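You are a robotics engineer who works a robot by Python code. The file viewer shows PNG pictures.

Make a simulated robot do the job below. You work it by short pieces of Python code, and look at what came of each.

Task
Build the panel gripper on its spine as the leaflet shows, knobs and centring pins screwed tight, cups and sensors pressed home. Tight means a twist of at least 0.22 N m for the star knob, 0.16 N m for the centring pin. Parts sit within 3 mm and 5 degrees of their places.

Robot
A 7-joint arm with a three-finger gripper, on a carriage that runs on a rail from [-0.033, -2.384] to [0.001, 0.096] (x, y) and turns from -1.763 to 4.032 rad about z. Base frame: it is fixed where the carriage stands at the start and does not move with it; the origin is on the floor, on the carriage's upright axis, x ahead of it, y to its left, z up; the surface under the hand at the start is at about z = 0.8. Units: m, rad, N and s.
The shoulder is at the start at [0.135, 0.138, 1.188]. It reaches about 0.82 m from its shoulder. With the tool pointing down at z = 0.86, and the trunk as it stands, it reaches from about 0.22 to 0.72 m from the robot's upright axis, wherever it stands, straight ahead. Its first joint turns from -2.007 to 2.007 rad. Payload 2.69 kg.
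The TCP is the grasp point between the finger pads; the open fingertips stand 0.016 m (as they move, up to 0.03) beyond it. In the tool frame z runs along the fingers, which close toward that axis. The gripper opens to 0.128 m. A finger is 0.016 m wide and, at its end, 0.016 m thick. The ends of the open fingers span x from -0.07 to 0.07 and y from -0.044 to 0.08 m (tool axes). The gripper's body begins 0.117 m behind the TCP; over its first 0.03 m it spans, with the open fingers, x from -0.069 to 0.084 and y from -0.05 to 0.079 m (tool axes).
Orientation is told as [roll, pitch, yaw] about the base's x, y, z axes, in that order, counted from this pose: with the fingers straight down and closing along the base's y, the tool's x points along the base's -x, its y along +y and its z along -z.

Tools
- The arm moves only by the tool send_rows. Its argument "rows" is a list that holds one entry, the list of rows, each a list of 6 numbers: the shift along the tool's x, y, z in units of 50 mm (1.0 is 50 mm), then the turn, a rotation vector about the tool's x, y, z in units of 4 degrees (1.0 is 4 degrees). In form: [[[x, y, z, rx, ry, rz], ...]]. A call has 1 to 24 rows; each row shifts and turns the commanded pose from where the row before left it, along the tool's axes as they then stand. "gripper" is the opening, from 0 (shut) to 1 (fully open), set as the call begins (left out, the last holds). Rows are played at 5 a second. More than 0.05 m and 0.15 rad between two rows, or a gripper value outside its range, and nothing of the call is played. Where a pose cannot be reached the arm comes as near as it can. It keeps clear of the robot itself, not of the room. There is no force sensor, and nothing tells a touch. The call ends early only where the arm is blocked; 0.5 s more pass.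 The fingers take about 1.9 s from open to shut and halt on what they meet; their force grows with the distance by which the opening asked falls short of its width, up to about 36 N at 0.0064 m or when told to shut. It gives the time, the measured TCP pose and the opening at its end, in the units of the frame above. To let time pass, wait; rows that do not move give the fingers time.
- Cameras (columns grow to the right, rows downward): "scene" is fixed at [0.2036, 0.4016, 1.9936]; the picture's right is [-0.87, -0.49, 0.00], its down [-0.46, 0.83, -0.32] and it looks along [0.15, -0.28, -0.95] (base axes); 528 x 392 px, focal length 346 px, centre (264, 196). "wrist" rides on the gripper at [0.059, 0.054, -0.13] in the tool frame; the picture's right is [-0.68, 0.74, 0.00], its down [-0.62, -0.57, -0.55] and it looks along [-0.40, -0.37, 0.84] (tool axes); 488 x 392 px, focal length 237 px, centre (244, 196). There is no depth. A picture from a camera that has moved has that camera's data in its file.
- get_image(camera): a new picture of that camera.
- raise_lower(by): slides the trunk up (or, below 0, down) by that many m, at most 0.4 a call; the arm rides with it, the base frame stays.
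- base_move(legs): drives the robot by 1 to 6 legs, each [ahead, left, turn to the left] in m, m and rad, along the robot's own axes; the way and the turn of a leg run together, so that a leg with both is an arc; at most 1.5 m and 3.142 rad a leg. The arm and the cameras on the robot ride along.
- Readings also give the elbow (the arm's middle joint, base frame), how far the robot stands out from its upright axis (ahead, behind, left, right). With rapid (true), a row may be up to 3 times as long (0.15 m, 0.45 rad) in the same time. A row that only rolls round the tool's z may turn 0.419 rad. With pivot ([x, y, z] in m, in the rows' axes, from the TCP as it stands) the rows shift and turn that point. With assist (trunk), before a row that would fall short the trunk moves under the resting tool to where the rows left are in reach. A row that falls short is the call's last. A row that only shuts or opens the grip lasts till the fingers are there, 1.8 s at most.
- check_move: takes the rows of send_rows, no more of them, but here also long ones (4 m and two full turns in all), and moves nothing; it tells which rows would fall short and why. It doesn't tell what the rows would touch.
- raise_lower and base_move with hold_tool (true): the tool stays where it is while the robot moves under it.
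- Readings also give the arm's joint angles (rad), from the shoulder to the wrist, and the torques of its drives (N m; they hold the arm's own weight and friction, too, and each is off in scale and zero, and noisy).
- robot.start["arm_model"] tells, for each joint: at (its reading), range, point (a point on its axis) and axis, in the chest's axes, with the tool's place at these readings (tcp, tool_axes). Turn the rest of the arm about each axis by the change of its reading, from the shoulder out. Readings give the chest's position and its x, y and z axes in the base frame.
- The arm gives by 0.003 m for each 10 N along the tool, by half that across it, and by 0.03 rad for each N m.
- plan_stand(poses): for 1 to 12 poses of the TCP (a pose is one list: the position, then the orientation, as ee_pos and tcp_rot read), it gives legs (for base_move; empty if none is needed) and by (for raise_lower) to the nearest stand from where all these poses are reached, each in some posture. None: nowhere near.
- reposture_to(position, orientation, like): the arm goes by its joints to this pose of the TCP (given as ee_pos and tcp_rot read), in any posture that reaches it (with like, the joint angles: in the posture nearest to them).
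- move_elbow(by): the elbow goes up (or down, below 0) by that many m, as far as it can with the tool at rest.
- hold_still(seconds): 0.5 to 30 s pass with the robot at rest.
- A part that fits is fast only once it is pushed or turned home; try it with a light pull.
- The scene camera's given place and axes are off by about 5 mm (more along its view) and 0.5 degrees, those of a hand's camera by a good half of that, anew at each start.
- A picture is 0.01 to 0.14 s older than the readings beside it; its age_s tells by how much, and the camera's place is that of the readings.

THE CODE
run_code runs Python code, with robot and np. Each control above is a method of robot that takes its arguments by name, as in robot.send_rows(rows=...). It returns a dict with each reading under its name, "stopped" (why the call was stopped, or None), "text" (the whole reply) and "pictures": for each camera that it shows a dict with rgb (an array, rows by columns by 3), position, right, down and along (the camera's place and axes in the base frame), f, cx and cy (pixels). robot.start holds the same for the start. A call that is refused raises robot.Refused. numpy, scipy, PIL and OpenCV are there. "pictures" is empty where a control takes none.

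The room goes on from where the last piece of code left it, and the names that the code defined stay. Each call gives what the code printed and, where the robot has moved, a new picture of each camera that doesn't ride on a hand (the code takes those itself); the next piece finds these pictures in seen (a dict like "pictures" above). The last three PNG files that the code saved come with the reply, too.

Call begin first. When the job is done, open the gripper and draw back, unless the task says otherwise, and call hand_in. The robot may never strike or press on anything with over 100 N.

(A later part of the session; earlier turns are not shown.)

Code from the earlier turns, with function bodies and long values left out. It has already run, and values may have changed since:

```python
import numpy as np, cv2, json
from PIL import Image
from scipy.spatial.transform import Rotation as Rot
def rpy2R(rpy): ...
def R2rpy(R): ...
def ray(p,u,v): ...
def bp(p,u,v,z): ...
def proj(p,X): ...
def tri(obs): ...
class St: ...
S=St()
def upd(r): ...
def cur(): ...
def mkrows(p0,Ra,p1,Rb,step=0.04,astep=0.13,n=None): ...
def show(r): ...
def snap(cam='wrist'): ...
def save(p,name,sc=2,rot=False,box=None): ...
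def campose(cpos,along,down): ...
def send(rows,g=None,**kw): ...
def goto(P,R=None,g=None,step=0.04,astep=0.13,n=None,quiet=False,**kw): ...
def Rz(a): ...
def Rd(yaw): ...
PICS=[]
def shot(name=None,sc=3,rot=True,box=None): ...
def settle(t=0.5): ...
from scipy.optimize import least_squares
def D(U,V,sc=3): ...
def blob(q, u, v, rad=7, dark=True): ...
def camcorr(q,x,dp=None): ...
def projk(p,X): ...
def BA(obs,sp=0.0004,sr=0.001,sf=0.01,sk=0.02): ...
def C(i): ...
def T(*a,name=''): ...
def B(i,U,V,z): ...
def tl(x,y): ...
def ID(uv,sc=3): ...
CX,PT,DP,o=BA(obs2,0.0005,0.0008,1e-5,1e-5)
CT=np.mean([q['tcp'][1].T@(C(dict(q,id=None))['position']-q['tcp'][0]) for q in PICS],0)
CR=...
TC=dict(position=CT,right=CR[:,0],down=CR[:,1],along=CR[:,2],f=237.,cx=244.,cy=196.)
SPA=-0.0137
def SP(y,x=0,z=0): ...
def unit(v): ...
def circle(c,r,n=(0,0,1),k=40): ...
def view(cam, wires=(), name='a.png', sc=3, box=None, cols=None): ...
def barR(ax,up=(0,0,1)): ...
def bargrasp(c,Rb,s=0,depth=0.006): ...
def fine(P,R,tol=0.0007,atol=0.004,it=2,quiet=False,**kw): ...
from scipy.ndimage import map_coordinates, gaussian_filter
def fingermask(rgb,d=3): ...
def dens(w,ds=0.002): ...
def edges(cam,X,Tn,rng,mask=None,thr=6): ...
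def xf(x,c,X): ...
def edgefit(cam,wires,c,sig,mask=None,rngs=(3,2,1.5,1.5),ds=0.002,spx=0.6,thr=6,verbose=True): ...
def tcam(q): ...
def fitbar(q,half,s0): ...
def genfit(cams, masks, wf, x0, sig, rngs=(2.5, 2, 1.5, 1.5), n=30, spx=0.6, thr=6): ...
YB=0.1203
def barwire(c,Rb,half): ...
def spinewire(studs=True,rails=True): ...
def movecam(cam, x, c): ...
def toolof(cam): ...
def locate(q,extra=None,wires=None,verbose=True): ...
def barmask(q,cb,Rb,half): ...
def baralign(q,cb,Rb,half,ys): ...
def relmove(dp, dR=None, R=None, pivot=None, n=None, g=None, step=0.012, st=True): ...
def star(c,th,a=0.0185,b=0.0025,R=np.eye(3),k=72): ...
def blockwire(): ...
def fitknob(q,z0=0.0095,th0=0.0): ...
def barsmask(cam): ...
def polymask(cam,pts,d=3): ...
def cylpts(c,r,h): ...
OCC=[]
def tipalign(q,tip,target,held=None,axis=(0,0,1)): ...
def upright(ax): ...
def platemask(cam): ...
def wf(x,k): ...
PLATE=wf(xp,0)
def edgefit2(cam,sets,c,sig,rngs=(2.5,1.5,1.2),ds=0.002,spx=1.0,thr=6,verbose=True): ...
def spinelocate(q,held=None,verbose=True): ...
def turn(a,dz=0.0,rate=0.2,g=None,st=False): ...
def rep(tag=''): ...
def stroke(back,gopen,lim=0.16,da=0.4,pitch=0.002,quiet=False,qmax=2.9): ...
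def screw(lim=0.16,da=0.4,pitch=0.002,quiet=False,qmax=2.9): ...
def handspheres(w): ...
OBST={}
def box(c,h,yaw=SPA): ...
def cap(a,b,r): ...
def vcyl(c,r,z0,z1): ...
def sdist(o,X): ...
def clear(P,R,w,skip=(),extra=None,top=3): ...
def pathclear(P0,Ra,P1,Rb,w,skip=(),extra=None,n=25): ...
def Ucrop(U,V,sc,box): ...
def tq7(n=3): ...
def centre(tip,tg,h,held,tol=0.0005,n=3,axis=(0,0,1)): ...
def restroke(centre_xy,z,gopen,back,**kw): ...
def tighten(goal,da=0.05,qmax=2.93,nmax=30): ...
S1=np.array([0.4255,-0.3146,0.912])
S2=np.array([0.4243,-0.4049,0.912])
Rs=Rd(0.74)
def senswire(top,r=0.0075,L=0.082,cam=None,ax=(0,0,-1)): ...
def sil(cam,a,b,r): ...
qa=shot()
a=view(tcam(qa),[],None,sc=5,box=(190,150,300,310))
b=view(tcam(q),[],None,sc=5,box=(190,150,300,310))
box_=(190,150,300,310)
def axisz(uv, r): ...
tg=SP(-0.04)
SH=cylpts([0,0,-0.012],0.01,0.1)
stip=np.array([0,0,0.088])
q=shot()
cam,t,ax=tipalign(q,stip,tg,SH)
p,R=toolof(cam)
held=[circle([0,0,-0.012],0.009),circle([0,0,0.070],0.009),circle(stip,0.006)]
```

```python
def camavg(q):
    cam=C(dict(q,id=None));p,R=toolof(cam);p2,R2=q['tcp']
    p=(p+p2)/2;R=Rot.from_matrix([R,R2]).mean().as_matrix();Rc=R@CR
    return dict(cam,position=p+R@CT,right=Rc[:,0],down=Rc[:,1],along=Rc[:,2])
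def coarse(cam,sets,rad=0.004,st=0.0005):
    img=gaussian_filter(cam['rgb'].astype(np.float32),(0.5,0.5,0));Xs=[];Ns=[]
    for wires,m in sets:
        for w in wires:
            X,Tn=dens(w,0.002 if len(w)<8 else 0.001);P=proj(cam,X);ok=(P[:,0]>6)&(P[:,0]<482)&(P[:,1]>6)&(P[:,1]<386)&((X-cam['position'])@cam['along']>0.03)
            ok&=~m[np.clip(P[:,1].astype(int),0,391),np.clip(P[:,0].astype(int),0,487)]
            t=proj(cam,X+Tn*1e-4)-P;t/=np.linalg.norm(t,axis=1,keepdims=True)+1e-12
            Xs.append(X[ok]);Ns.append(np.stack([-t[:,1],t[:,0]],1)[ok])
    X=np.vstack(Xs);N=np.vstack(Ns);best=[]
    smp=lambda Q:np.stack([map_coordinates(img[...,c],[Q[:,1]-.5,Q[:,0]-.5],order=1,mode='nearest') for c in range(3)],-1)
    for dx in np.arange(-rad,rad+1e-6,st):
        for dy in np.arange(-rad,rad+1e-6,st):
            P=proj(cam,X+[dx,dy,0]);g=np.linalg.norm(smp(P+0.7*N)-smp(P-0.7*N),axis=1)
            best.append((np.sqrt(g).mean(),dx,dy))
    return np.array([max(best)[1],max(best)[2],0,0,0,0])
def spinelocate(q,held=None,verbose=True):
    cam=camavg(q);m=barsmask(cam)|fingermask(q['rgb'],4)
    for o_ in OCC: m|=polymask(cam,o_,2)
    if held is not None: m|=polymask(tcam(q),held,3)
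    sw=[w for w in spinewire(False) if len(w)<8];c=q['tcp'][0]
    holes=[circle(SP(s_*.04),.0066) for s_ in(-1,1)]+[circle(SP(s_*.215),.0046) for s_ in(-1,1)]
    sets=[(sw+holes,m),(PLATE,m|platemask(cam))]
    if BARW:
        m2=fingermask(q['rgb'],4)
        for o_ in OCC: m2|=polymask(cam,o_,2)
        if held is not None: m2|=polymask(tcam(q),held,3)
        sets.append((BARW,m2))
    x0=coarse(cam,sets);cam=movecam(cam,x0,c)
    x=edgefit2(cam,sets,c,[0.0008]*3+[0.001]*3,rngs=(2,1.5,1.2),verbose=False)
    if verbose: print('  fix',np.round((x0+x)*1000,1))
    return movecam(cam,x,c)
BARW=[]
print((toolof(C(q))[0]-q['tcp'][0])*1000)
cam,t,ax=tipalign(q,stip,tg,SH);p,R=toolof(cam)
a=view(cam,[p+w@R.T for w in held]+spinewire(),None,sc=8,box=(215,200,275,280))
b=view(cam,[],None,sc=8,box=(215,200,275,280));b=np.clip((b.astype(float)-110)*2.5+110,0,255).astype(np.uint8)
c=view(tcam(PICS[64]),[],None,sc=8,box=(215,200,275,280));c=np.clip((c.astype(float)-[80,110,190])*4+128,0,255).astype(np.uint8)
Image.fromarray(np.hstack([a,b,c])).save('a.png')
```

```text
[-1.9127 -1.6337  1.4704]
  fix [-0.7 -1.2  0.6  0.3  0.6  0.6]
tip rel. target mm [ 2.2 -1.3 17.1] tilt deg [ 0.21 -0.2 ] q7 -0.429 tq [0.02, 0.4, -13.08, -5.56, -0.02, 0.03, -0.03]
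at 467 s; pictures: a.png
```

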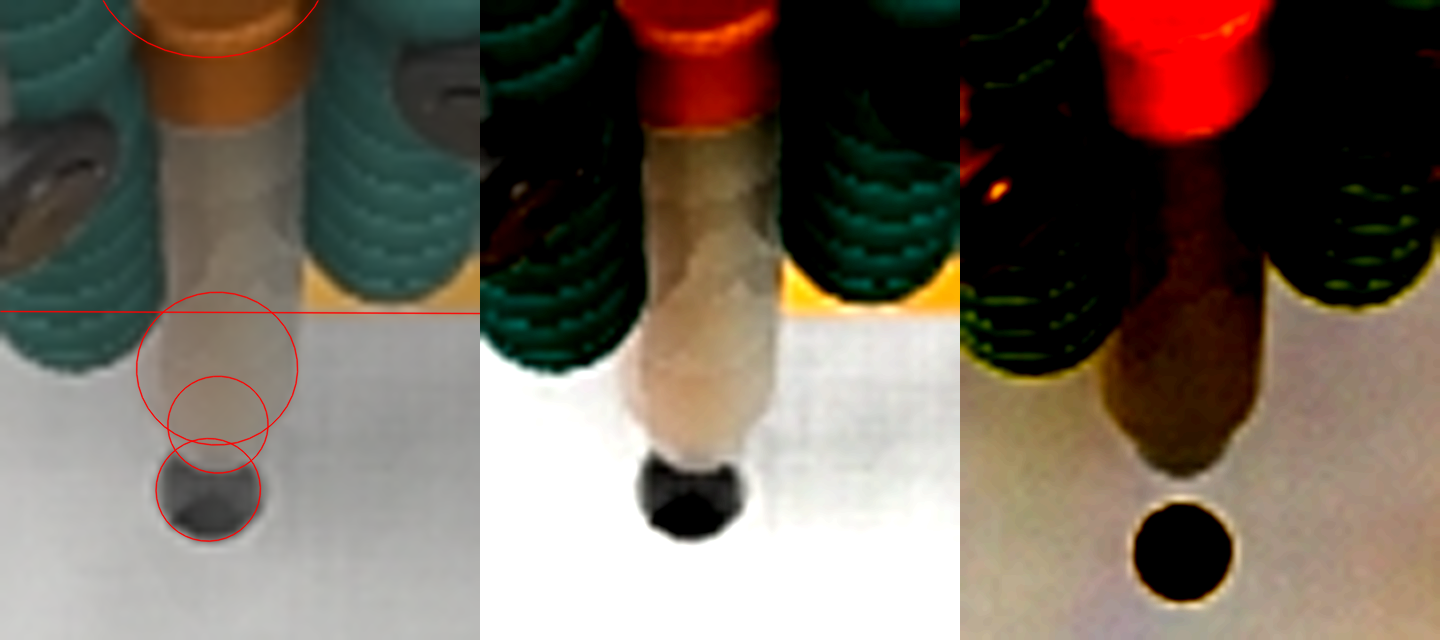

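```python
RIGHT=np.array([0.68,-0.735,0]);AWAY=-unit(CT*[1,1,0])
stip=np.array([0,0,0.0895])+0.00045*RIGHT
q,cam,t,ax=centre(stip,tg,0.003,SH)
tq0=S.r['joint torques'][2]
relmove(tg+[0,0,-0.003]-t,step=0.003);q=shot();cam,t,ax=tipalign(q,stip,tg,SH)
for i in range(6):
    if S.r['joint torques'][2]-tq0>1.8: break
    relmove([0,0,-0.002],step=0.003);q=shot();cam,t,ax=tipalign(q,stip,tg,SH)
view(cam,spinewire(),sc=6,box=(190,170,300,290))
```

```text
pic 66
  fix [-0.7 -1.2  0.6  0.3  0.5  0.6]
tip rel. target mm [ 2.2 -1.7 15.6] tilt deg [ 0.21 -0.2 ] q7 -0.429 tq [0.02, 0.4, -13.08, -5.56, -0.02, 0.03, -0.03]
pic 67
  fix [-0.4 -0.1  0.3  0.3  0.4  1. ]
tip rel. target mm [-0.3  1.2  3.2] tilt deg [0.   0.23] q7 -0.422 tq [0.09, 0.25, -13.3, -4.9, -0.03, 0.0, 0.02]
pic 68
  fix [-0.9 -0.2  0.7  0.6 -0.2  0.8]
tip rel. target mm [-0.4  0.5  2.6] tilt deg [-0.03  0.21] q7 -0.422 tq [0.42, 0.26, -13.34, -4.81, 0.0, -0.01, -0.07]
pic 69
  fix [ 0.5 -0.5  0.9  0.6  0.4  1.5]
tip rel. target mm [ 0.2 -0.3  3.4] tilt deg [-0.01  0.22] q7 -0.426 tq [0.27, 0.18, -13.47, -5.05, 0.02, 0.02, -0.03]
pic 70
  fix [-0.  -0.2  0.9  0.8  0.5  0.6]
tip rel. target mm [-1.   0.2 -2.7] tilt deg [0.01 0.19] q7 -0.415 tq [-0.15, 0.24, -13.1, -5.06, 0.01, 0.0, 0.02]
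pic 71
  fix [-0.6 -1.   0.5  0.2  0.5  0.4]
tip rel. target mm [-0.3 -0.4 -3.7] tilt deg [0.13 0.12] q7 -0.41 tq [-0.31, -0.02, -12.9, -4.37, 0.23, 0.2, -0.01]
pic 72
  fix [-0.7 -1.2  1.1  0.2  0.5  0.8]
tip rel. target mm [ 0.6 -0.6 -5. ] tilt deg [ 0.27 -0.05] q7 -0.403 tq [-0.99, -0.84, -12.16, -3.93, 0.49, 0.35, 0.04]
pic 73
  fix [ 0.3 -1.2  0.8  0.4  0.4  0.8]
tip rel. target mm [ 0.5 -0.6 -8.4] tilt deg [ 0.23 -0.11] q7 -0.4 tq [-0.86, -0.83, -12.74, -4.53, 0.54, 0.35, 0.0]
pic 74
  fix [-0.9 -1.4  1.   0.5  0.4  0.5]
tip rel. target mm [  0.5  -0.5 -10.4] tilt deg [ 0.21 -0.11] q7 -0.398 tq [-0.92, -0.73, -12.7, -4.63, 0.56, 0.33, -0.02]
pic 75
  fix [-0.3 -1.4  0.4  0.4 -0.2  0.7]
tip rel. target mm [  0.5  -0.6 -12.4] tilt deg [ 0.18 -0.09] q7 -0.396 tq [-1.1, -0.71, -12.79, -4.52, 0.53, 0.27, -0.01]
pic 76
  fix [-0.2 -0.5  0.9  0.7  0.3  0.9]
tip rel. target mm [  0.3  -0.5 -13.8] tilt deg [0.25 0.2 ] q7 -0.398 tq [0.12, -0.24, -12.86, -3.67, 0.35, 0.59, -0.06]
at 480 s; pictures: scene, a.png
```

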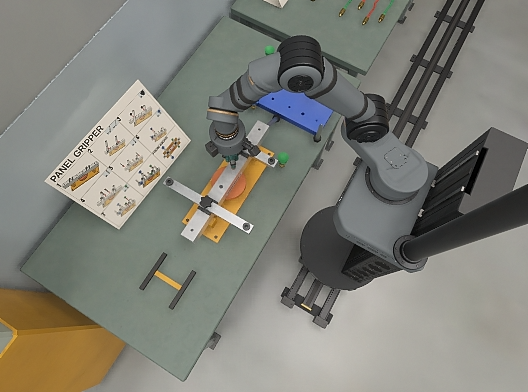

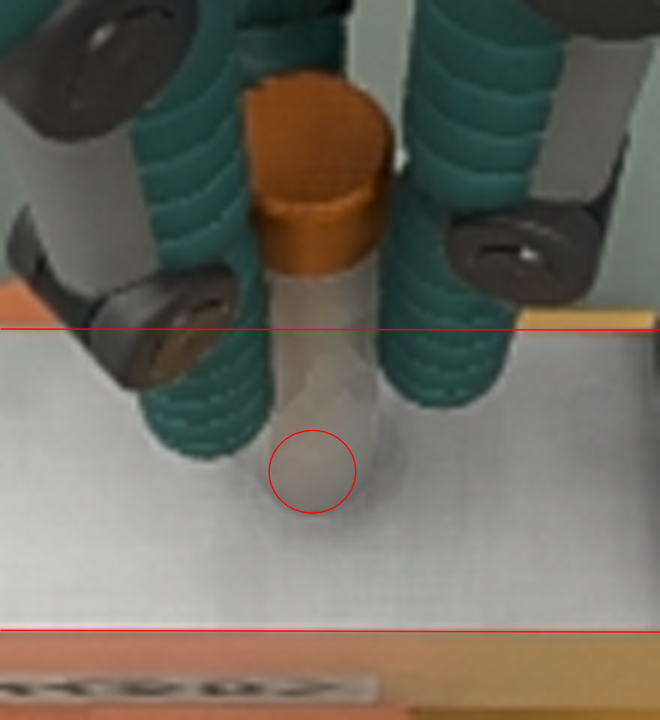

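```python
AM=robot.start['arm_model']
def FK(qq):
    T_=np.eye(4);pts=[];axs=[]
    for i in range(7):
        p_=np.array(AM['point'][i]);a=unit(AM['axis'][i]);pts.append(T_[:3,:3]@p_+T_[:3,3]);axs.append(T_[:3,:3]@a)
        R=Rot.from_rotvec(a*(qq[i]-AM['at'][i])).as_matrix();M=np.eye(4);M[:3,:3]=R;M[:3,3]=p_-R@p_;T_=T_@M
    return T_[:3,:3]@np.array(AM['tcp'])+T_[:3,3],T_[:3,:3]@np.array(AM['tool_axes']).T,np.array(pts),np.array(axs)
def wrench(tq0,tip=(0,0,0)):
    # force on the tool from outside (base axes) and torque, from the change of the drive torques
    p,R,pts,axs=FK(S.r['joint angles']);pt=p+R@np.array(tip,float)
    J=np.array([np.r_[np.cross(a,pt-o_),a] for a,o_ in zip(axs,pts)])
    w=1/np.array([.25,.25,.25,.25,.06,.08,.04]);d=-(np.array(S.r['joint torques'])-tq0)
    A=np.vstack([J*w[:,None],np.diag([0,0,0,2,2,2.])]);x=np.linalg.lstsq(A,np.r_[d*w,np.zeros(6)],rcond=None)[0]
    return x
def senstop(q):
    rgb=q['rgb'].astype(float);col=rgb[:,240:250].mean(1);m=(col[:,0]-col[:,2]*1.8-15)
    rows_=np.where(m[150:260]>0)[0]+150;r=rows_.max();v=r+0.5+m[r]/(m[r]-m[r+1])
    return axisz((245,v),-0.009)[0]
TQ0=np.array([0.2,0.25,-13.35,-4.9,0,0,-0.02])
def pressstep(dz,tip,tg,held,topf=None,dxy=(0,0)):
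    relmove([dxy[0],dxy[1],-dz],step=0.003);q=shot();cam=spinelocate(q,held,verbose=False);p,R=toolof(cam);t=p+R@tip
    F=wrench(TQ0,tip);print('   tip',np.round((t-tg)*1000,1),'F',np.round(F[:3],1),'M',np.round(F[3:],2),'w',S.r['grip_width'],'top',None if topf is None else round(topf(q)*1000,1),S.r.get('stopped') or '')
    return q,cam,t,F
print(senstop(PICS[64]),senstop(q))
for i in range(10):
    q,cam,t,F=pressstep(0.0015,stip,tg,SH,senstop)
    if F[2]>22 or S.r.get('stopped'): break
```

```text
-0.011959426253994867 -0.012484929845221716
pic 77
   tip [  0.3  -0.6 -15.2] F [ 2.8 -0.9  0.9] M [0.16 0.12 0.03] w 0.0177 top -12.4 
pic 78
   tip [  0.3  -0.6 -17.4] F [ 0.4 -0.1 -0.6] M [-0.01 -0.26 -0.04] w 0.0177 top -12.5 
pic 79
   tip [  0.3  -0.7 -18.5] F [ 2.6 -0.7  0.8] M [0.04 0.11 0.03] w 0.0177 top -12.5 
pic 80
   tip [  0.4  -0.4 -19.8] F [ 2.4 -1.   0.3] M [ 0.16 -0.02 -0.  ] w 0.0177 top -12.7 
pic 81
   tip [  0.5  -0.6 -20. ] F [2.1 0.1 5.4] M [-0.02  0.09 -0.03] w 0.0177 top -12.7 
pic 82
   tip [  0.5  -0.6 -20.1] F [ 3.4 -1.   7.8] M [0.06 0.42 0.02] w 0.0177 top -12.6 
pic 83
   tip [  0.5  -0.6 -20. ] F [ 3.  -1.3 10.1] M [0.03 0.27 0.01] w 0.0177 top -12.7 
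pic 84
   tip [  0.5  -0.6 -20. ] F [ 3.7 -1.4 14. ] M [0.08 0.57 0.  ] w 0.0177 top -12.7 
pic 85
   tip [  0.5  -0.5 -19.9] F [ 2.9 -1.4 17.5] M [-0.1   0.18 -0.04] w 0.0177 top -12.5 
pic 86
   tip [  0.6  -0.7 -20.3] F [ 3.5 -1.6 22.3] M [-0.    0.54 -0.01] w 0.0177 top -12.6
at 489 s; pictures: scene
```

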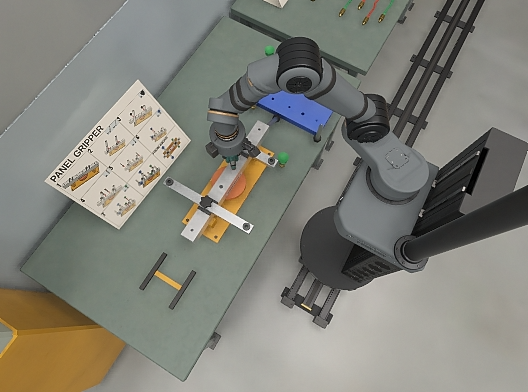

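```python
for i in range(4):
    q,cam,t,F=pressstep(0.0015,stip,tg,SH,senstop)
    if F[2]>33 or S.r.get('stopped'): break
print('back')
for i in range(12):
    q,cam,t,F=pressstep(-0.003 if F[2]>8 else -0.001,stip,tg,SH,senstop)
    if F[2]<-4.5 or (t-tg)[2]>-0.018 or S.r.get('stopped'): break
```

```text
pic 87
   tip [  0.7  -0.7 -20.3] F [ 3.2 -1.5 24.6] M [-0.17  0.46 -0.02] w 0.0177 top -12.7 
pic 88
   tip [  0.8  -0.8 -20.5] F [ 1.7 -2.9 29.6] M [0.21 0.43 0.  ] w 0.0177 top -12.7 
pic 89
   tip [  0.9  -0.7 -20.6] F [ 1.6 -2.8 31.4] M [0.06 0.41 0.01] w 0.0177 top -12.8 
pic 90
   tip [  0.8  -0.6 -20.4] F [ 1.4 -2.8 35.8] M [-0.    0.32 -0.05] w 0.0177 top -12.8 
back
pic 91
   tip [  0.9  -0.7 -20.7] F [ 1.6 -2.7 29.1] M [ 0.06  0.3  -0.03] w 0.0177 top -12.8 
pic 92
   tip [  0.9  -0.7 -20.5] F [ 3.2 -2.  21.7] M [0.23 0.62 0.04] w 0.0177 top -12.7 
pic 93
   tip [  0.9  -0.8 -20.6] F [ 2.4 -1.3 14.2] M [-0.05  0.1  -0.03] w 0.0177 top -12.8 
pic 94
   tip [  0.6  -0.5 -20.1] F [ 1.4 -2.  10.2] M [ 0.15  0.1  -0.02] w 0.0177 top -12.7 
pic 95
   tip [  0.5  -0.6 -20.1] F [ 0.5 -0.1  3.6] M [-0.08 -0.01 -0.03] w 0.0177 top -12.7 
pic 96
   tip [  0.5  -0.6 -20.1] F [0.  0.3 0.5] M [-0.08 -0.05 -0.02] w 0.0177 top -12.7 
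pic 97
   tip [  0.4  -0.6 -20. ] F [ 2.7  1.6 -3.1] M [-0.21  0.57  0.02] w 0.0177 top -12.6 
pic 98
   tip [  0.2  -0.7 -17.9] F [ 3.6 -0.1  0.3] M [0.03 0.81 0.04] w 0.0177 top -12.6
at 500 s; pictures: scene
```

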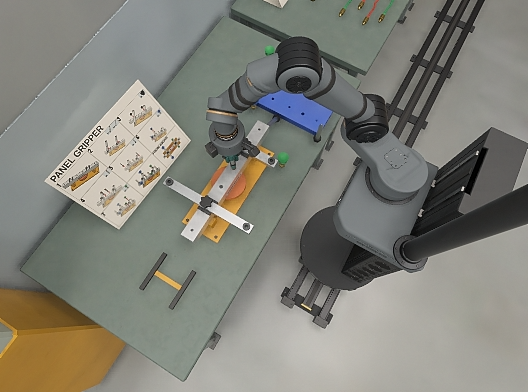

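```python
def probe(dz,tip,tg,held,dxy=(0,0)):
    relmove([dxy[0],dxy[1],-dz],step=0.003,st=False);F1=wrench(TQ0,tip);settle();F=wrench(TQ0,tip)
    q=shot_q();cam=spinelocate(q,held,verbose=False);p,R=toolof(cam);t=p+R@tip
    print(f'  dz{-dz*1000:+.1f} tip',np.round((t-tg)*1000,1),'Fz now',round(F1[2],1),'F',np.round(F[:3],1),'M',np.round(F[3:5],2),S.r.get('stopped') or '')
    return q,cam,t,F
def shot_q():
    q=snap();q['tcp']=cur();q['w']=S.r['grip_width'];q['id']=None;return q
for i in range(3): q,cam,t,F=probe(-0.001,stip,tg,SH)
for i in range(14):
    q,cam,t,F=probe(0.0007,stip,tg,SH)
    if F[2]>9: break
```

```text
dz+1.0 tip [  0.3  -0.6 -17. ] Fz now -0.2 F [ 1.1 -1.2 -0.6] M [ 0.26 -0.19] 
  dz+1.0 tip [  0.2  -0.7 -16. ] Fz now -0.1 F [ 1.5 -1.3 -1.5] M [0.15 0.02] 
  dz+1.0 tip [  0.2  -0.6 -14.3] Fz now -1.0 F [ 2.   0.7 -0.9] M [-0.25  0.12] 
  dz-0.7 tip [  0.2  -0.7 -14.4] Fz now 0.2 F [ 2.5 -1.1  0.4] M [ 0.28 -0.02] 
  dz-0.7 tip [  0.2  -0.7 -15.1] Fz now 1.3 F [ 2.9 -0.7  0.9] M [0.02 0.09] 
  dz-0.7 tip [  0.1  -0.6 -16. ] Fz now 0.6 F [ 2.  -1.5  1. ] M [0.03 0.05] 
  dz-0.7 tip [  0.1  -0.7 -17.2] Fz now 1.4 F [2.5 0.7 0. ] M [-0.29  0.11] 
  dz-0.7 tip [  0.1  -0.7 -17.2] Fz now 0.4 F [ 4.2 -0.5  0.4] M [0.21 0.7 ] 
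  dz-0.7 tip [  0.1  -0.6 -18.5] Fz now 1.7 F [ 3.1 -0.5  0.7] M [-0.07  0.16] 
  dz-0.7 tip [  0.3  -0.9 -20.3] Fz now -2.1 F [ 3.4 -0.8 -0.5] M [0.11 0.19] 
  dz-0.7 tip [  0.3  -0.9 -20.3] Fz now 0.8 F [ 1.9 -2.   0.4] M [ 0.28 -0.03] 
  dz-0.7 tip [  0.3  -1.  -20.4] Fz now 1.0 F [ 2.3 -1.9  1. ] M [0.18 0.22] 
  dz-0.7 tip [  0.3  -0.8 -20.2] Fz now 3.2 F [ 3.5 -1.5  3. ] M [0.15 0.32] 
  dz-0.7 tip [  0.3  -0.9 -20.4] Fz now 6.6 F [ 2.8 -1.   4.9] M [-0.04 -0.04] 
  dz-0.7 tip [  0.3  -0.9 -20.4] Fz now 9.2 F [ 3.2 -1.4  7.9] M [0.17 0.26] 
  dz-0.7 tip [  0.4  -0.9 -20.4] Fz now 7.8 F [ 3.2 -1.2  7.7] M [0.02 0.21] 
  dz-0.7 tip [  0.3  -0.8 -20.3] Fz now 11.7 F [ 2.9 -0.  10.5] M [-0.12  0.46]
at 516 s; pictures: scene
```

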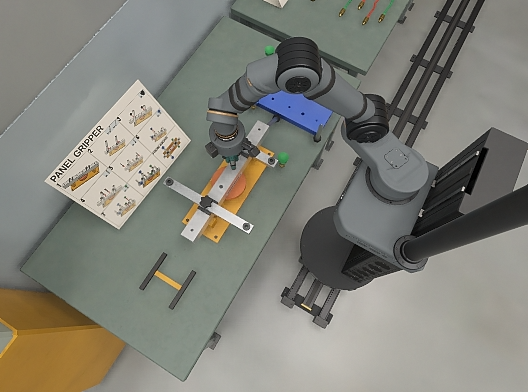

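```python
relmove([0.0002,0,0.0022],step=0.003)
send([[0]*6],g=0.3);relmove([0,0,0.075],step=0.015)
OBST['sensR']=vcyl(SP(-0.04),0.009,0.9,0.985);OCC.append(cylpts(SP(-0.04),0.0095,0.083))
print(pathclear(*cur(),S2+[0,0,0.13],Rs,0.04))
goto(S2+[0,0,0.13],Rs,quiet=True);settle()
fine(S2+[0,0,0.045],Rs,step=0.025,it=0)
q=shot();cam=camavg(q)
x=genfit([cam],[fingermask(q['rgb'],3)],lambda x,k:[circle(S2+x[:3],0.0088)],[0,0,0],[.003,.003,.0004],rngs=(3,2,1.5))
view(cam,senswire(S2+x,0.009,cam=cam),sc=4,box=(160,160,340,300))
```

```text
((32.8, 'sensR'), np.float64(0.04))
t 525.3 pos [0.4225, -0.4059, 0.9592] rot [-0.001, 0.0, 0.745] w 0.0383 q [1.152, -0.623, 0.627, 1.967, -0.161, 0.634, -1.438] stop None
   err [-1.8 -1.   2.2] [-0.04 -0.04  0.29]
pic 99
genfit n 38 med 0.06 
  x [ 0.0001 -0.0006  0.    ] 
  sd [0.23 0.13 0.39]
at 525 s; pictures: scene, a.png
```

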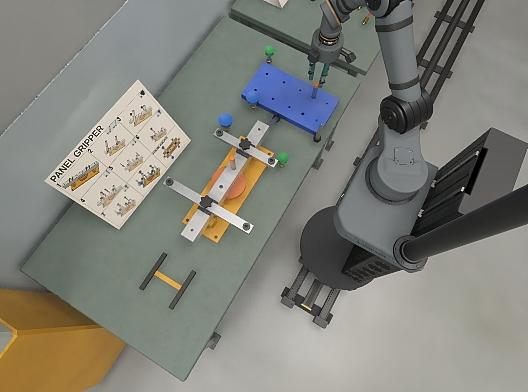

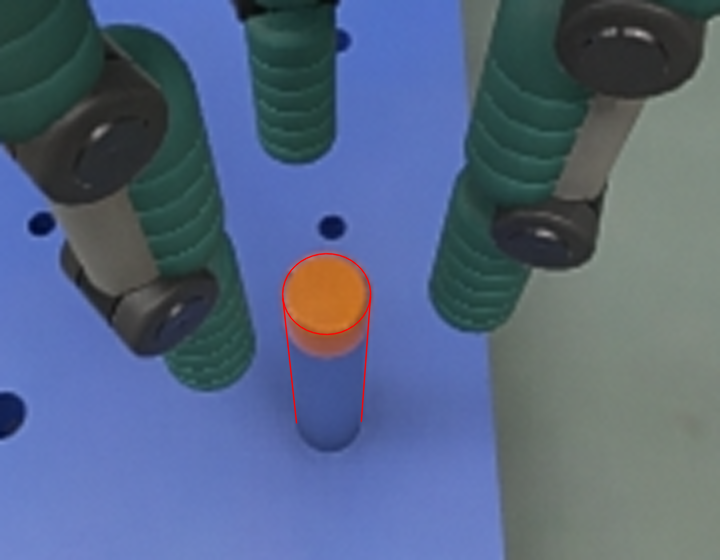

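```python
p,R=toolof(cam)
relmove(S2+x+[0,0,-0.012]-p,Rs@R.T,step=0.012)
send([[0]*6],g=0.2);send([[0]*6],g=0.0);settle();rep()
assert 0.015<S.r['grip_width']<0.02
relmove([0,0,0.027],step=0.005,st=False);relmove([0,0,0.17],step=0.025);rep()
del OBST['sens2']
tg=SP(0.04)
goto(tg+[0,0,0.2],Rs,quiet=True);settle()
fine(tg+[0,0,0.105],Rs,step=0.02,it=0)
q=shot();st=senstop(q);print(st)
stip=np.array([0,0,0.102+st])+0.00045*RIGHT
q,cam,t,ax=centre(stip,tg,0.004,SH,tol=0.0006)
p,R=toolof(cam)
held=[circle([0,0,st],0.009),circle([0,0,0.082+st],0.009),circle(stip,0.006)]
view(cam,[p+w@R.T for w in held]+spinewire(),sc=6,box=(190,170,300,290))
```

```text
pos [0.4253, -0.4039, 0.9001] yaw 0.738 w 0.0176 q7 -1.368 tq [0.14, 0.41, -13.41, -3.49, -0.02, -0.01, -0.05] 
 pos [0.4253, -0.4018, 1.0957] yaw 0.738 w 0.0176 q7 -1.593 tq [0.52, 0.32, -11.31, -5.93, -0.04, 0.0, -0.05] 
t 539.9 pos [0.5217, 0.1199, 1.008] rot [-0.002, 0.001, 0.738] w 0.0176 q [0.239, -0.906, 0.635, 1.672, -0.262, 0.976, -0.328] stop None
   err [0.4 0.3 0.6] [-0.12 -0.03 -0.11]
pic 100
-0.013233416893295045
pic 101
  fix [-0.3 -1.4  0.8 -0.4  0.   0.7]
tip rel. target mm [-0.1  1.7 15.9] tilt deg [ 0.01 -0.13] q7 -0.328 tq [0.04, 0.28, -14.1, -5.53, -0.03, -0.03, 0.0]
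pic 102
  fix [-0.1 -1.8  0.6  0.  -0.5  0.8]
tip rel. target mm [ 0.1 -1.2  3.4] tilt deg [ 0.04 -0.07] q7 -0.318 tq [0.18, 0.27, -14.36, -5.45, -0.03, 0.02, -0.03]
pic 103
  fix [-0.3 -1.2  0.6 -0.2 -0.2  0.4]
tip rel. target mm [-0.8  0.9  4. ] tilt deg [ 0.03 -0.09] q7 -0.314 tq [0.07, 0.25, -14.06, -5.2, -0.04, 0.03, -0.02]
pic 104
  fix [-0.4 -1.3  0.6 -0.   0.1  0.5]
tip rel. target mm [ 0.3 -1.2  3.9] tilt deg [ 0.03 -0.09] q7 -0.318 tq [0.45, 0.25, -14.29, -5.38, 0.01, 0.01, -0.02]
at 543 s; pictures: scene, a.png
```

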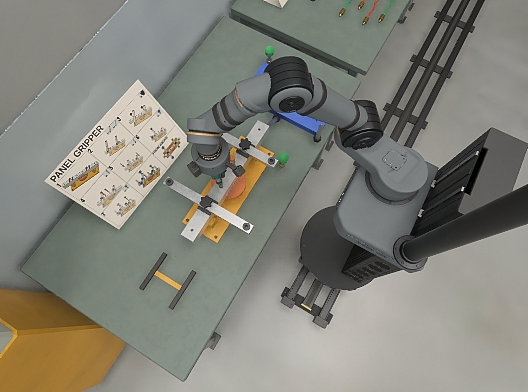

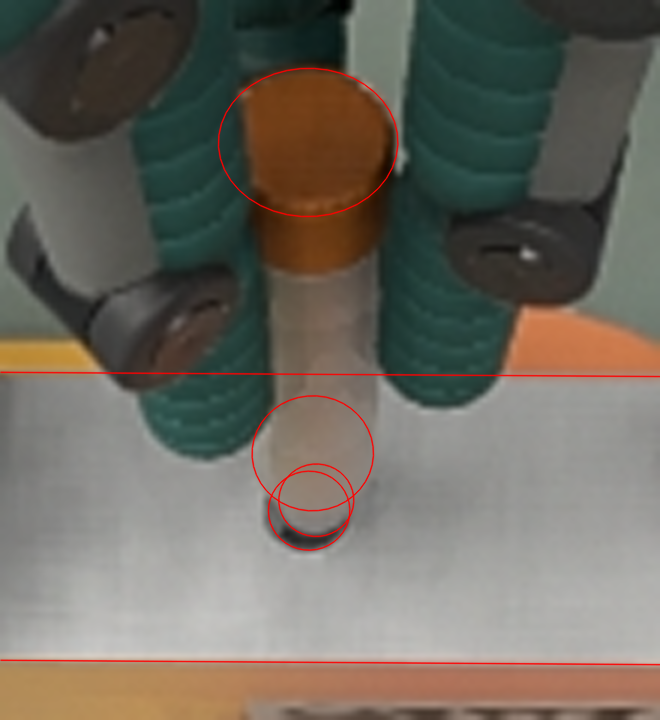

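```python
TQ0=np.array(S.r['joint torques'])
def pressin(tip,tg,held,aim=(0,0),zfast=-0.016,Fmax=16,Fjam=7,nmax=30):
    q=shot_q();cam=spinelocate(q,held,verbose=False);p,R=toolof(cam);t=p+R@tip
    for i in range(nmax):
        z=(t-tg)[2];dxy=np.zeros(2)
        if z>-0.004: dxy=0.4*(np.array(aim)-(t-tg)[:2])
        dz=0.0035 if z>zfast+0.0035 else 0.0012
        q,cam,t,F=probe(dz,tip,tg,held,dxy)
        if S.r.get('stopped'): break
        if F[2]>Fmax or ((t-tg)[2]>zfast and F[2]>Fjam): break
    return q,cam,t,F
q,cam,t,F=pressin(stip,tg,SH,(0.0003,-0.0005))
print(senstop(q),'top z',toolof(cam)[0][2]-senstop(q))
```

```text
dz-3.5 tip [ 1.2 -0.6  1.1] Fz now 0.1 F [-0.  -0.2  0.4] M [ 0.11 -0.04] 
  dz-3.5 tip [-0.  -0.2 -2.8] Fz now 0.1 F [-0.2 -0.2 -0. ] M [ 0.12 -0.06] 
  dz-3.5 tip [ 0.8  0.1 -6.3] Fz now 1.5 F [2.  0.9 0.5] M [-0.03  0.16] 
  dz-3.5 tip [ 0.6 -0.2 -9.5] Fz now 0.9 F [ 0.8  0.1 -0.3] M [ 0.2  -0.08] 
  dz-3.5 tip [  0.6  -0.5 -12.8] Fz now 0.1 F [2.6 1.2 0. ] M [-0.06  0.24] 
  dz-1.2 tip [  0.7  -0.6 -14.5] Fz now 1.1 F [ 1.4  1.8 -0.4] M [-0.02 -0.11] 
  dz-1.2 tip [  0.7  -0.8 -15.6] Fz now 1.0 F [-0.4  2.2  0.4] M [-0.01 -0.16] 
  dz-1.2 tip [  0.7  -0.6 -15.7] Fz now 0.1 F [1.4 1.6 0.5] M [0.07 0.15] 
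  dz-1.2 tip [  0.7  -0.5 -17.2] Fz now 0.5 F [ 1.6  1.1 -0.5] M [ 0.07 -0.02] 
  dz-1.2 tip [  0.5  -0.8 -18.7] Fz now 2.0 F [2.9 1.8 0.3] M [-0.15  0.43] 
  dz-1.2 tip [  0.7  -0.5 -20. ] Fz now 0.5 F [2.4 1.1 0.3] M [0.1  0.12] 
  dz-1.2 tip [  0.6  -0.4 -20. ] Fz now 4.1 F [2.5 1.2 2.6] M [0.1  0.06] 
  dz-1.2 tip [  0.6  -0.6 -20. ] Fz now 6.9 F [2.1 1.2 5.1] M [ 0.   -0.01] 
  dz-1.2 tip [  0.7  -0.3 -20.1] Fz now 9.6 F [2.5 1.  7.5] M [0.07 0.16] 
  dz-1.2 tip [  0.7  -0.3 -20.2] Fz now 11.7 F [1.9 2.2 9.7] M [-0.13  0.16] 
  dz-1.2 tip [  0.6  -0.3 -20.1] Fz now 13.2 F [ 2.   2.5 11.6] M [-0.24  0.18] 
  dz-1.2 tip [  0.6  -0.4 -20. ] Fz now 14.8 F [ 1.4  0.6 15. ] M [-0.07  0.17] 
  dz-1.2 tip [  0.6  -0.4 -20. ] Fz now 18.2 F [ 1.4 -0.2 16.6] M [0.1  0.22] 
-0.013184765630695799 top z 0.9843529553537637
at 561 s; pictures: scene
```

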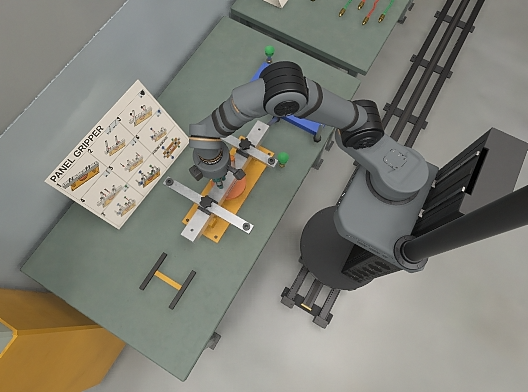

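```python
relmove([0,0,0.005],step=0.003)
send([[0]*6],g=0.3);relmove([0,0,0.08],step=0.015)
OBST['sensL']=vcyl(SP(0.04),0.009,0.9,0.985);OCC.append(cylpts(SP(0.04),0.0095,0.083))
Pv=np.array([0.36,-0.17,0.95]);Rv=Rd(-1.0)
print(pathclear(*cur(),[0.36,-0.15,1.05],Rv,0.128),clear(Pv,Rv,0.128))
goto([0.36,-0.15,1.05],Rv,g=1.0,quiet=True);settle()
a_=unit([0,-0.15,-0.125]);P,R=campose(np.array([0.38,-0.25,0.85])-0.27*a_,a_,[0,0,1]);print(P,clear(P,R,0.128),pathclear(*cur(),P,R,0.128))
print(robot.check_move(rows=[mkrows(*cur(),P,R)])['text'])
```

```text
((47.4, 'sensR'), np.float64(0.0)) [(17.2, 'pin1'), (54.7, 'green1'), (69.5, 'barR')]
[ 0.3801 -0.1591  0.9206] [(21.5, 'green1'), (32.7, 'barR'), (48.3, 'spine')] ((21.5, 'green1'), np.float64(1.0))
every row is in reach
at 569 s; pictures: scene
```

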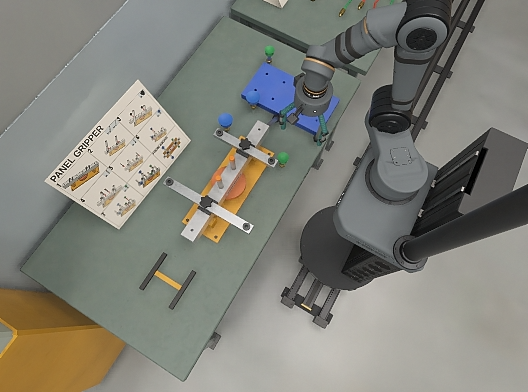

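```python
P=P+[0,0,0.018];print(clear(P,R,0.128))
goto(P,R,step=0.025);settle();q1=shot();view(camavg(q1),[],'a.png',sc=4,box=(60,100,400,290))
a_=unit([0.15,0,-0.15]);P2,R2=campose(np.array([0.50,-0.205,0.85])-0.25*a_,a_,[0,0,1]);Pm=np.array([0.42,-0.18,1.0])
print(P2,clear(P2,R2,0.128),pathclear(*cur(),Pm,Rd(0),0.128),pathclear(Pm,Rd(0),P2,R2,0.128))
```

```text
[(32.4, 'green1'), (38.1, 'barR'), (52.8, 'pin1')]
t 570.3 pos [0.3817, -0.1567, 0.9347] rot [-0.202, -0.213, -0.809] w 0.128 q [1.03, -1.569, 0.618, 2.292, -0.728, 0.529, 1.799] stop None
   err [ 1.6  2.4 -3.9] [ 0.1   0.08 -0.16]
pic 105
[ 0.43   -0.2049  0.9144] [(20.5, 'spine'), (23.6, 'pin2'), (36.0, 'green1')] ((30.2, 'green1'), np.float64(0.0)) ((20.5, 'spine'), np.float64(1.0))
at 571 s; pictures: scene, a.png
```

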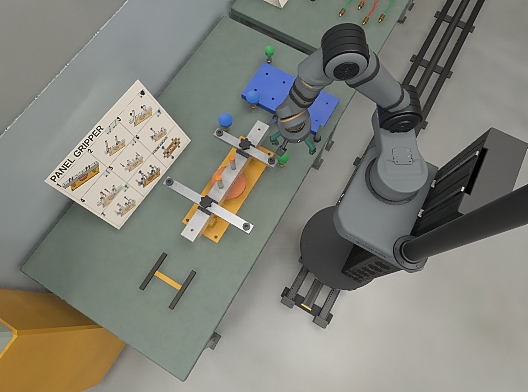

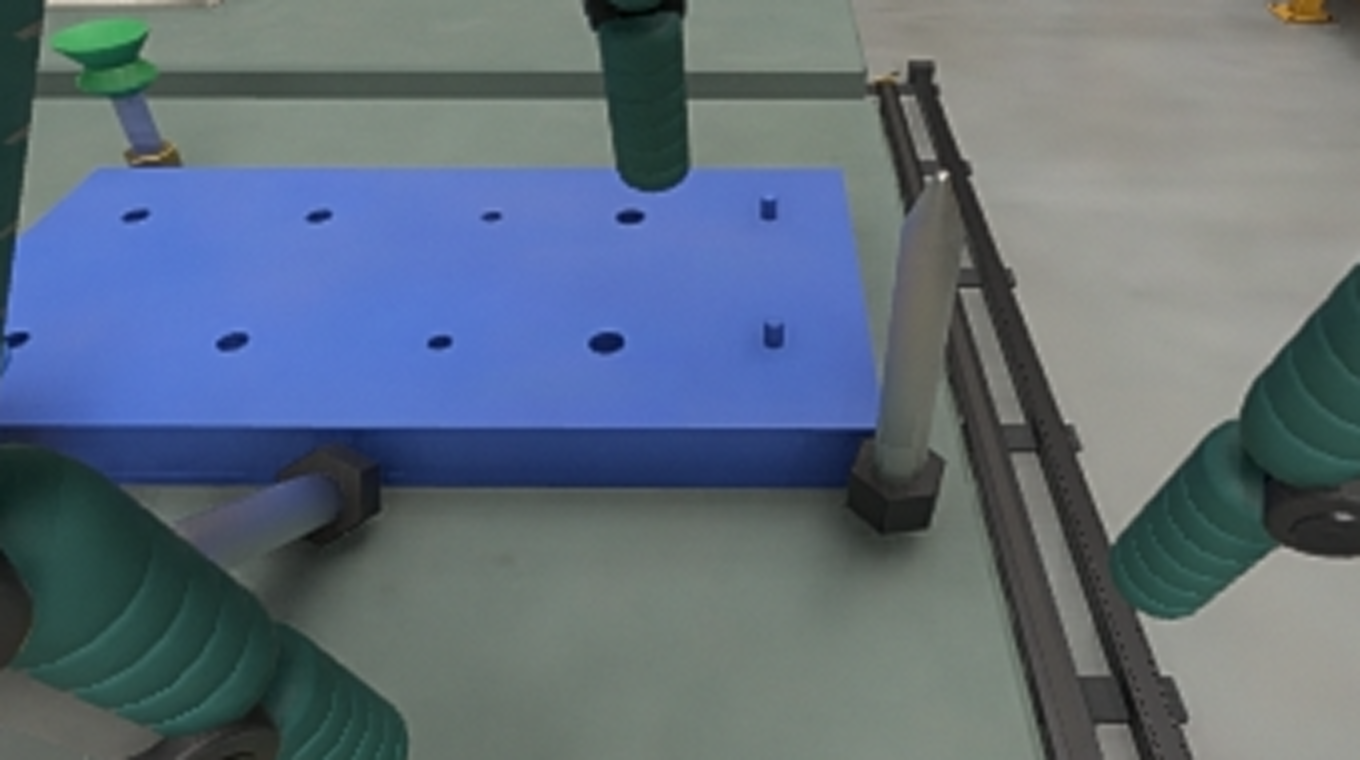

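```python
def blockwire(): return [circle(PT[n],0.0052 if n[1]!='N' else 0.0042) for n in['hFL','hFR','hML','hMR','hNL','hNR']]
def blocklocate(q,m=None,verbose=True):
    cam=camavg(q);mm=fingermask(q['rgb'],4)
    if m is not None: mm|=m
    sets=[(blockwire()+BLK,mm)];c=q['tcp'][0]
    x0=coarse(cam,sets,0.003);cam=movecam(cam,x0,c)
    x=edgefit2(cam,sets,c,[0.0008]*3+[0.001]*3,rngs=(2,1.5,1.2),ds=0.0015,verbose=False)
    if verbose: print('  fix',np.round((x0+x)*1000,1))
    return movecam(cam,x,c)
print('block corners',B(5,727,907,0.8298),B(5,1187,907,0.8298),B(5,1005,337,0.8298),B(3,583,368,0.8298),B(3,1027,943,0.8298))
ids=[2,3,4,5,7];cams=[C(i) for i in ids]
def wf(x,k):
    R=Rz(SPA);c=np.array([0.5,-0.3615,0.8298])+x[:3]
    return [c+np.array([[a*x[3],b*x[4],0] for a,b in[(-1,-1),(1,-1),(1,1),(-1,1),(-1,-1)]])@R.T]+[circle(PT[n],x[5] if n[1]!='N' else x[6]) for n in['hFL','hFR','hML','hMR','hNL','hNR']]
xb=genfit(cams,[fingermask(c['rgb'],4) for c in cams],wf,[0.005,0,0,0.178,0.089,0.005,0.004],[.004,.004,.0005,.004,.004,.002,.002],n=60,rngs=(5,3,2,1.5))
BLK=wf(xb,0)[:1];print(BLK)
cam105=blocklocate(q1)
def hexwire(c,af,th,ax=(0,0,1),e1=None):
    ax=unit(ax);e1=unit(np.array([1.,0,0])-ax*ax[0]) if e1 is None else e1;e2=np.cross(ax,e1);t=th+np.arange(7)*np.pi/3
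    return np.array(c)+af/np.sqrt(3)*(np.outer(np.cos(t),e1)+np.outer(np.sin(t),e2))
def pinwire(cam,b,ax=(0,0,1),th=0,r=0.007,af=0.022,hh=0.014,Lc=0.093,Lt=0.112,stub=0.012,e1=None):
    # b: centre of the hexagon's underside
    ax=unit(ax);b=np.array(b,float)
    o=sil(cam,b+ax*(hh+0.004),b+ax*Lc,r)+[hexwire(b+ax*hh,af,th,ax,e1),hexwire(b,af,th,ax,e1)]
    s1=sil(cam,b+ax*Lc,b+ax*Lt,r);s2=sil(cam,b+ax*Lc,b+ax*Lt,0.0017)
    o+=[np.array([s1[k][0],s2[k][1]]) for k in(0,1)]+[circle(b-ax*stub,0.004,ax),circle(b+ax*Lt,0.0017,ax)]
    return o
P1=np.array([0.3292,-0.2513,0.816])
a=view(cam105,pinwire(cam105,P1,th=np.radians(15))+BLK,None,sc=7,box=(250,130,320,245))
c26=spinelocate(PICS[26]);b=view(c26,pinwire(c26,P1,th=np.radians(15)),None,sc=7,box=(280,45,350,160))
c15=spinelocate(PICS[15]);c=view(c15,pinwire(c15,P1,th=np.radians(15)),None,sc=7,box=(245,0,315,115))
Image.fromarray(np.hstack([a,b,c])).save('a.png')
```

```text
block corners [ 0.3301 -0.2685  0.8298] [ 0.3287 -0.4476  0.8298] [ 0.6774 -0.4537  0.8298] [ 0.6763 -0.4533  0.8298] [ 0.3306 -0.2696  0.8298]
genfit n 1929 med 0.1 
  x [0.0051 0.0001 0.0002 0.1756 0.0905 0.0052 0.0041] 
  sd [0.09 0.07 0.13 0.09 0.06 0.04 0.05]
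[array([[ 0.3282, -0.4494,  0.83  ],
       [ 0.6794, -0.4543,  0.83  ],
       [ 0.6819, -0.2733,  0.83  ],
       [ 0.3307, -0.2685,  0.83  ],
       [ 0.3282, -0.4494,  0.83  ]])]
  fix [ 0.6  0.   1.  -0.6 -0.3 -0.1]
  fix [ 0.1 -1.2  0.7  0.2 -0.6 -0.1]
  fix [ 0.2 -0.9  0.3  0.2 -0.   0.1]
at 571 s; pictures: a.png
```

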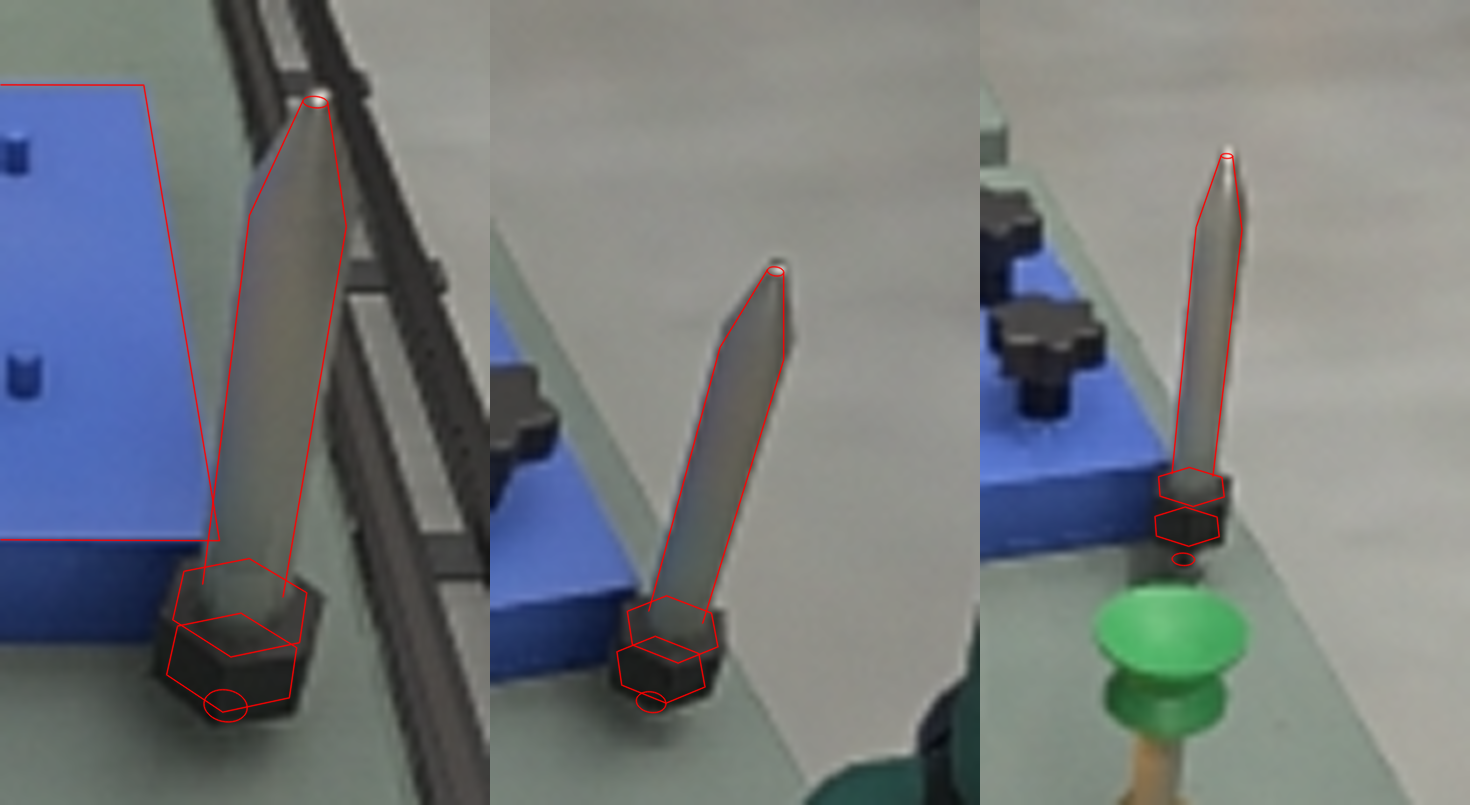

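```python
cams=[cam105,c26,c15,C(7),C(5)]
def wf(x,k):
    w=pinwire(cams[k],P1+x[:3],[x[3],x[4],1],x[5],x[6],x[7],x[8],0.098,0.115)
    v=cams[k]['position']-P1;hb=w[3];vis=[hb[i:i+2] for i in range(6) if ((hb[i]+hb[i+1])/2-P1)[:2]@v[:2]>0.004*np.linalg.norm(v[:2])]
    return w[:2]+[w[2][i:i+2] for i in range(6)]+vis[:2]
xp1=genfit(cams,[fingermask(c['rgb'],3) for c in cams],wf,[0,0,-0.0015,0,0,np.radians(15),0.007,0.026,0.013],[.002,.002,.002,.01,.01,.1,.001,.002,.002],n=14,rngs=(2,1.5,1.2),thr=3)
P1=P1+xp1[:3];print(P1)
Rp=Rd(-0.6)
Pa=np.array([P1[0],P1[1],0.975])
print(pathclear(*cur(),[0.37,-0.18,1.0],Rp,0.128),pathclear(np.array([0.37,-0.18,1.0]),Rp,Pa,Rp,0.128))
goto([0.37,-0.18,1.0],Rp,quiet=True,step=0.025);goto(Pa+[0,0,0.01],Rp,g=0.4,quiet=True,step=0.025);settle()
fine(Pa,Rp,it=0)
q=shot();cam=blocklocate(q)
PD=dict(r=0.007,af=0.026,hh=0.013,Lc=0.098,Lt=0.115,stub=0.010)
view(cam,pinwire(cam,P1,th=xp1[5],**PD)+BLK,sc=6,box=(170,170,320,310))
```

```text
genfit n 593 med 0.17 
  x [-0.0003  0.0001 -0.0014 -0.0009 -0.0072  0.1648  0.008   0.0264  0.0155] 
  sd [ 0.1   0.13  0.2   2.56  2.9  13.84  0.08  0.14  0.21]
[ 0.3289 -0.2512  0.8146]
((30.2, 'green1'), np.float64(0.0)) ((57.2, 'pin1'), np.float64(0.71))
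t 574.9 pos [0.3293, -0.2517, 0.9758] rot [-0.003, 0.001, -0.604] w 0.0513 q [1.482, -1.45, 0.384, 2.381, -0.117, 0.442, 0.466] stop None
   err [ 0.4 -0.5  0.8] [-0.11  0.14 -0.23]
pic 106
  fix [ 0.6  0.2  1.2 -0.1 -0.7  0.4]
at 575 s; pictures: scene, a.png
```

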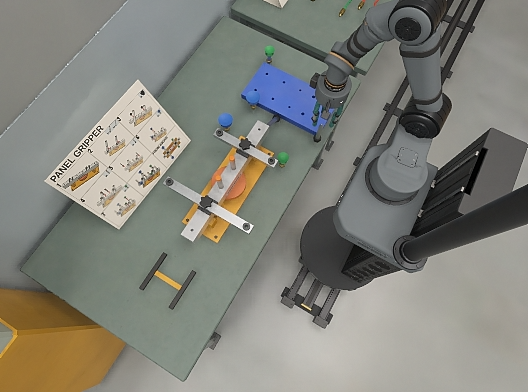

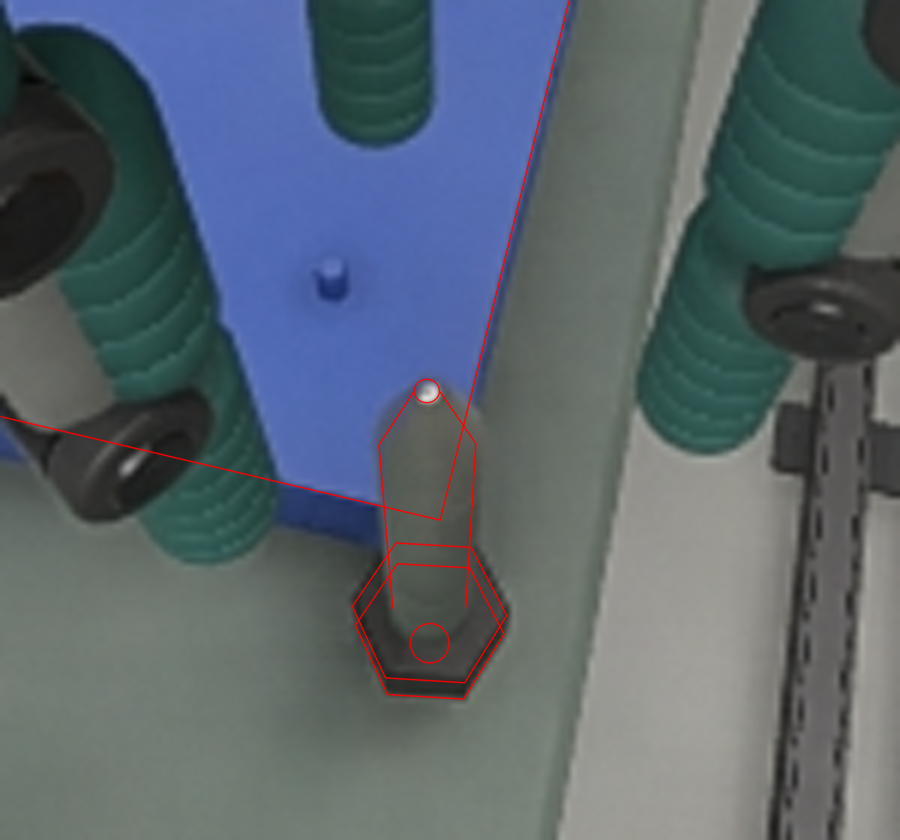

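```python
PD=dict(r=0.008,af=0.026,hh=0.015,Lc=0.098,Lt=0.115,stub=0.010)
p,R=toolof(cam)
relmove(np.array([P1[0],P1[1],0.93])-p,Rp@R.T,step=0.012)
q=shot_q();cam=blocklocate(q);p,R=toolof(cam);print((p-P1)*1000)
relmove(np.array([P1[0],P1[1],0.878])-p,step=0.012)
q=shot_q();cam=blocklocate(q);p,R=toolof(cam);print((p-P1)*1000)
if np.linalg.norm((p-P1)[:2])>0.0012:
    relmove(0.6*np.r_[(P1-p)[:2],0]);q=shot_q();cam=blocklocate(q);p,R=toolof(cam);print((p-P1)*1000)
send([[0]*6],g=0.19);send([[0]*6],g=0.0);settle();rep()
qa=shot();cam=blocklocate(qa);p,R=toolof(cam);print((p-P1)*1000);hz=p[2]-P1[2]
relmove([0,0,0.02],step=0.005,st=False);relmove([0,0,0.05],step=0.02);rep()
q=shot()
def heldpin(hz,th=0,off=(0,0,0)): return pinwire(TC,np.array([0,0,hz])+off,(0,0,-1),th,**PD)
a=view(tcam(qa),[],None,sc=6,box=(190,120,300,280));b=view(tcam(q),heldpin(hz),None,sc=6,box=(190,120,300,280))
Image.fromarray(np.hstack([a,b])).save('a.png')
```

```text
fix [ 0.6  1.1  1.6  0.1 -1.3  0.2]
[ -0.5871   0.1742 117.0147]
  fix [ 0.4  0.5  1.6 -0.2 -1.1  0.4]
[ 0.3516  0.7933 63.3504]
 pos [0.3299, -0.2499, 0.8798] yaw -0.603 w 0.015 q7 0.532 tq [0.3, 0.21, -11.4, -1.88, -0.02, -0.06, -0.04] 
pic 107
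  fix [ 0.5 -0.2  1.9 -0.8 -1.2  0.6]
[-0.1689  0.7337 63.266 ]
 pos [0.3295, -0.2518, 0.9481] yaw -0.603 w 0.0159 q7 0.492 tq [0.51, 0.12, -10.54, -3.05, -0.02, -0.09, 0.02] 
pic 108
at 590 s; pictures: scene, a.png
```

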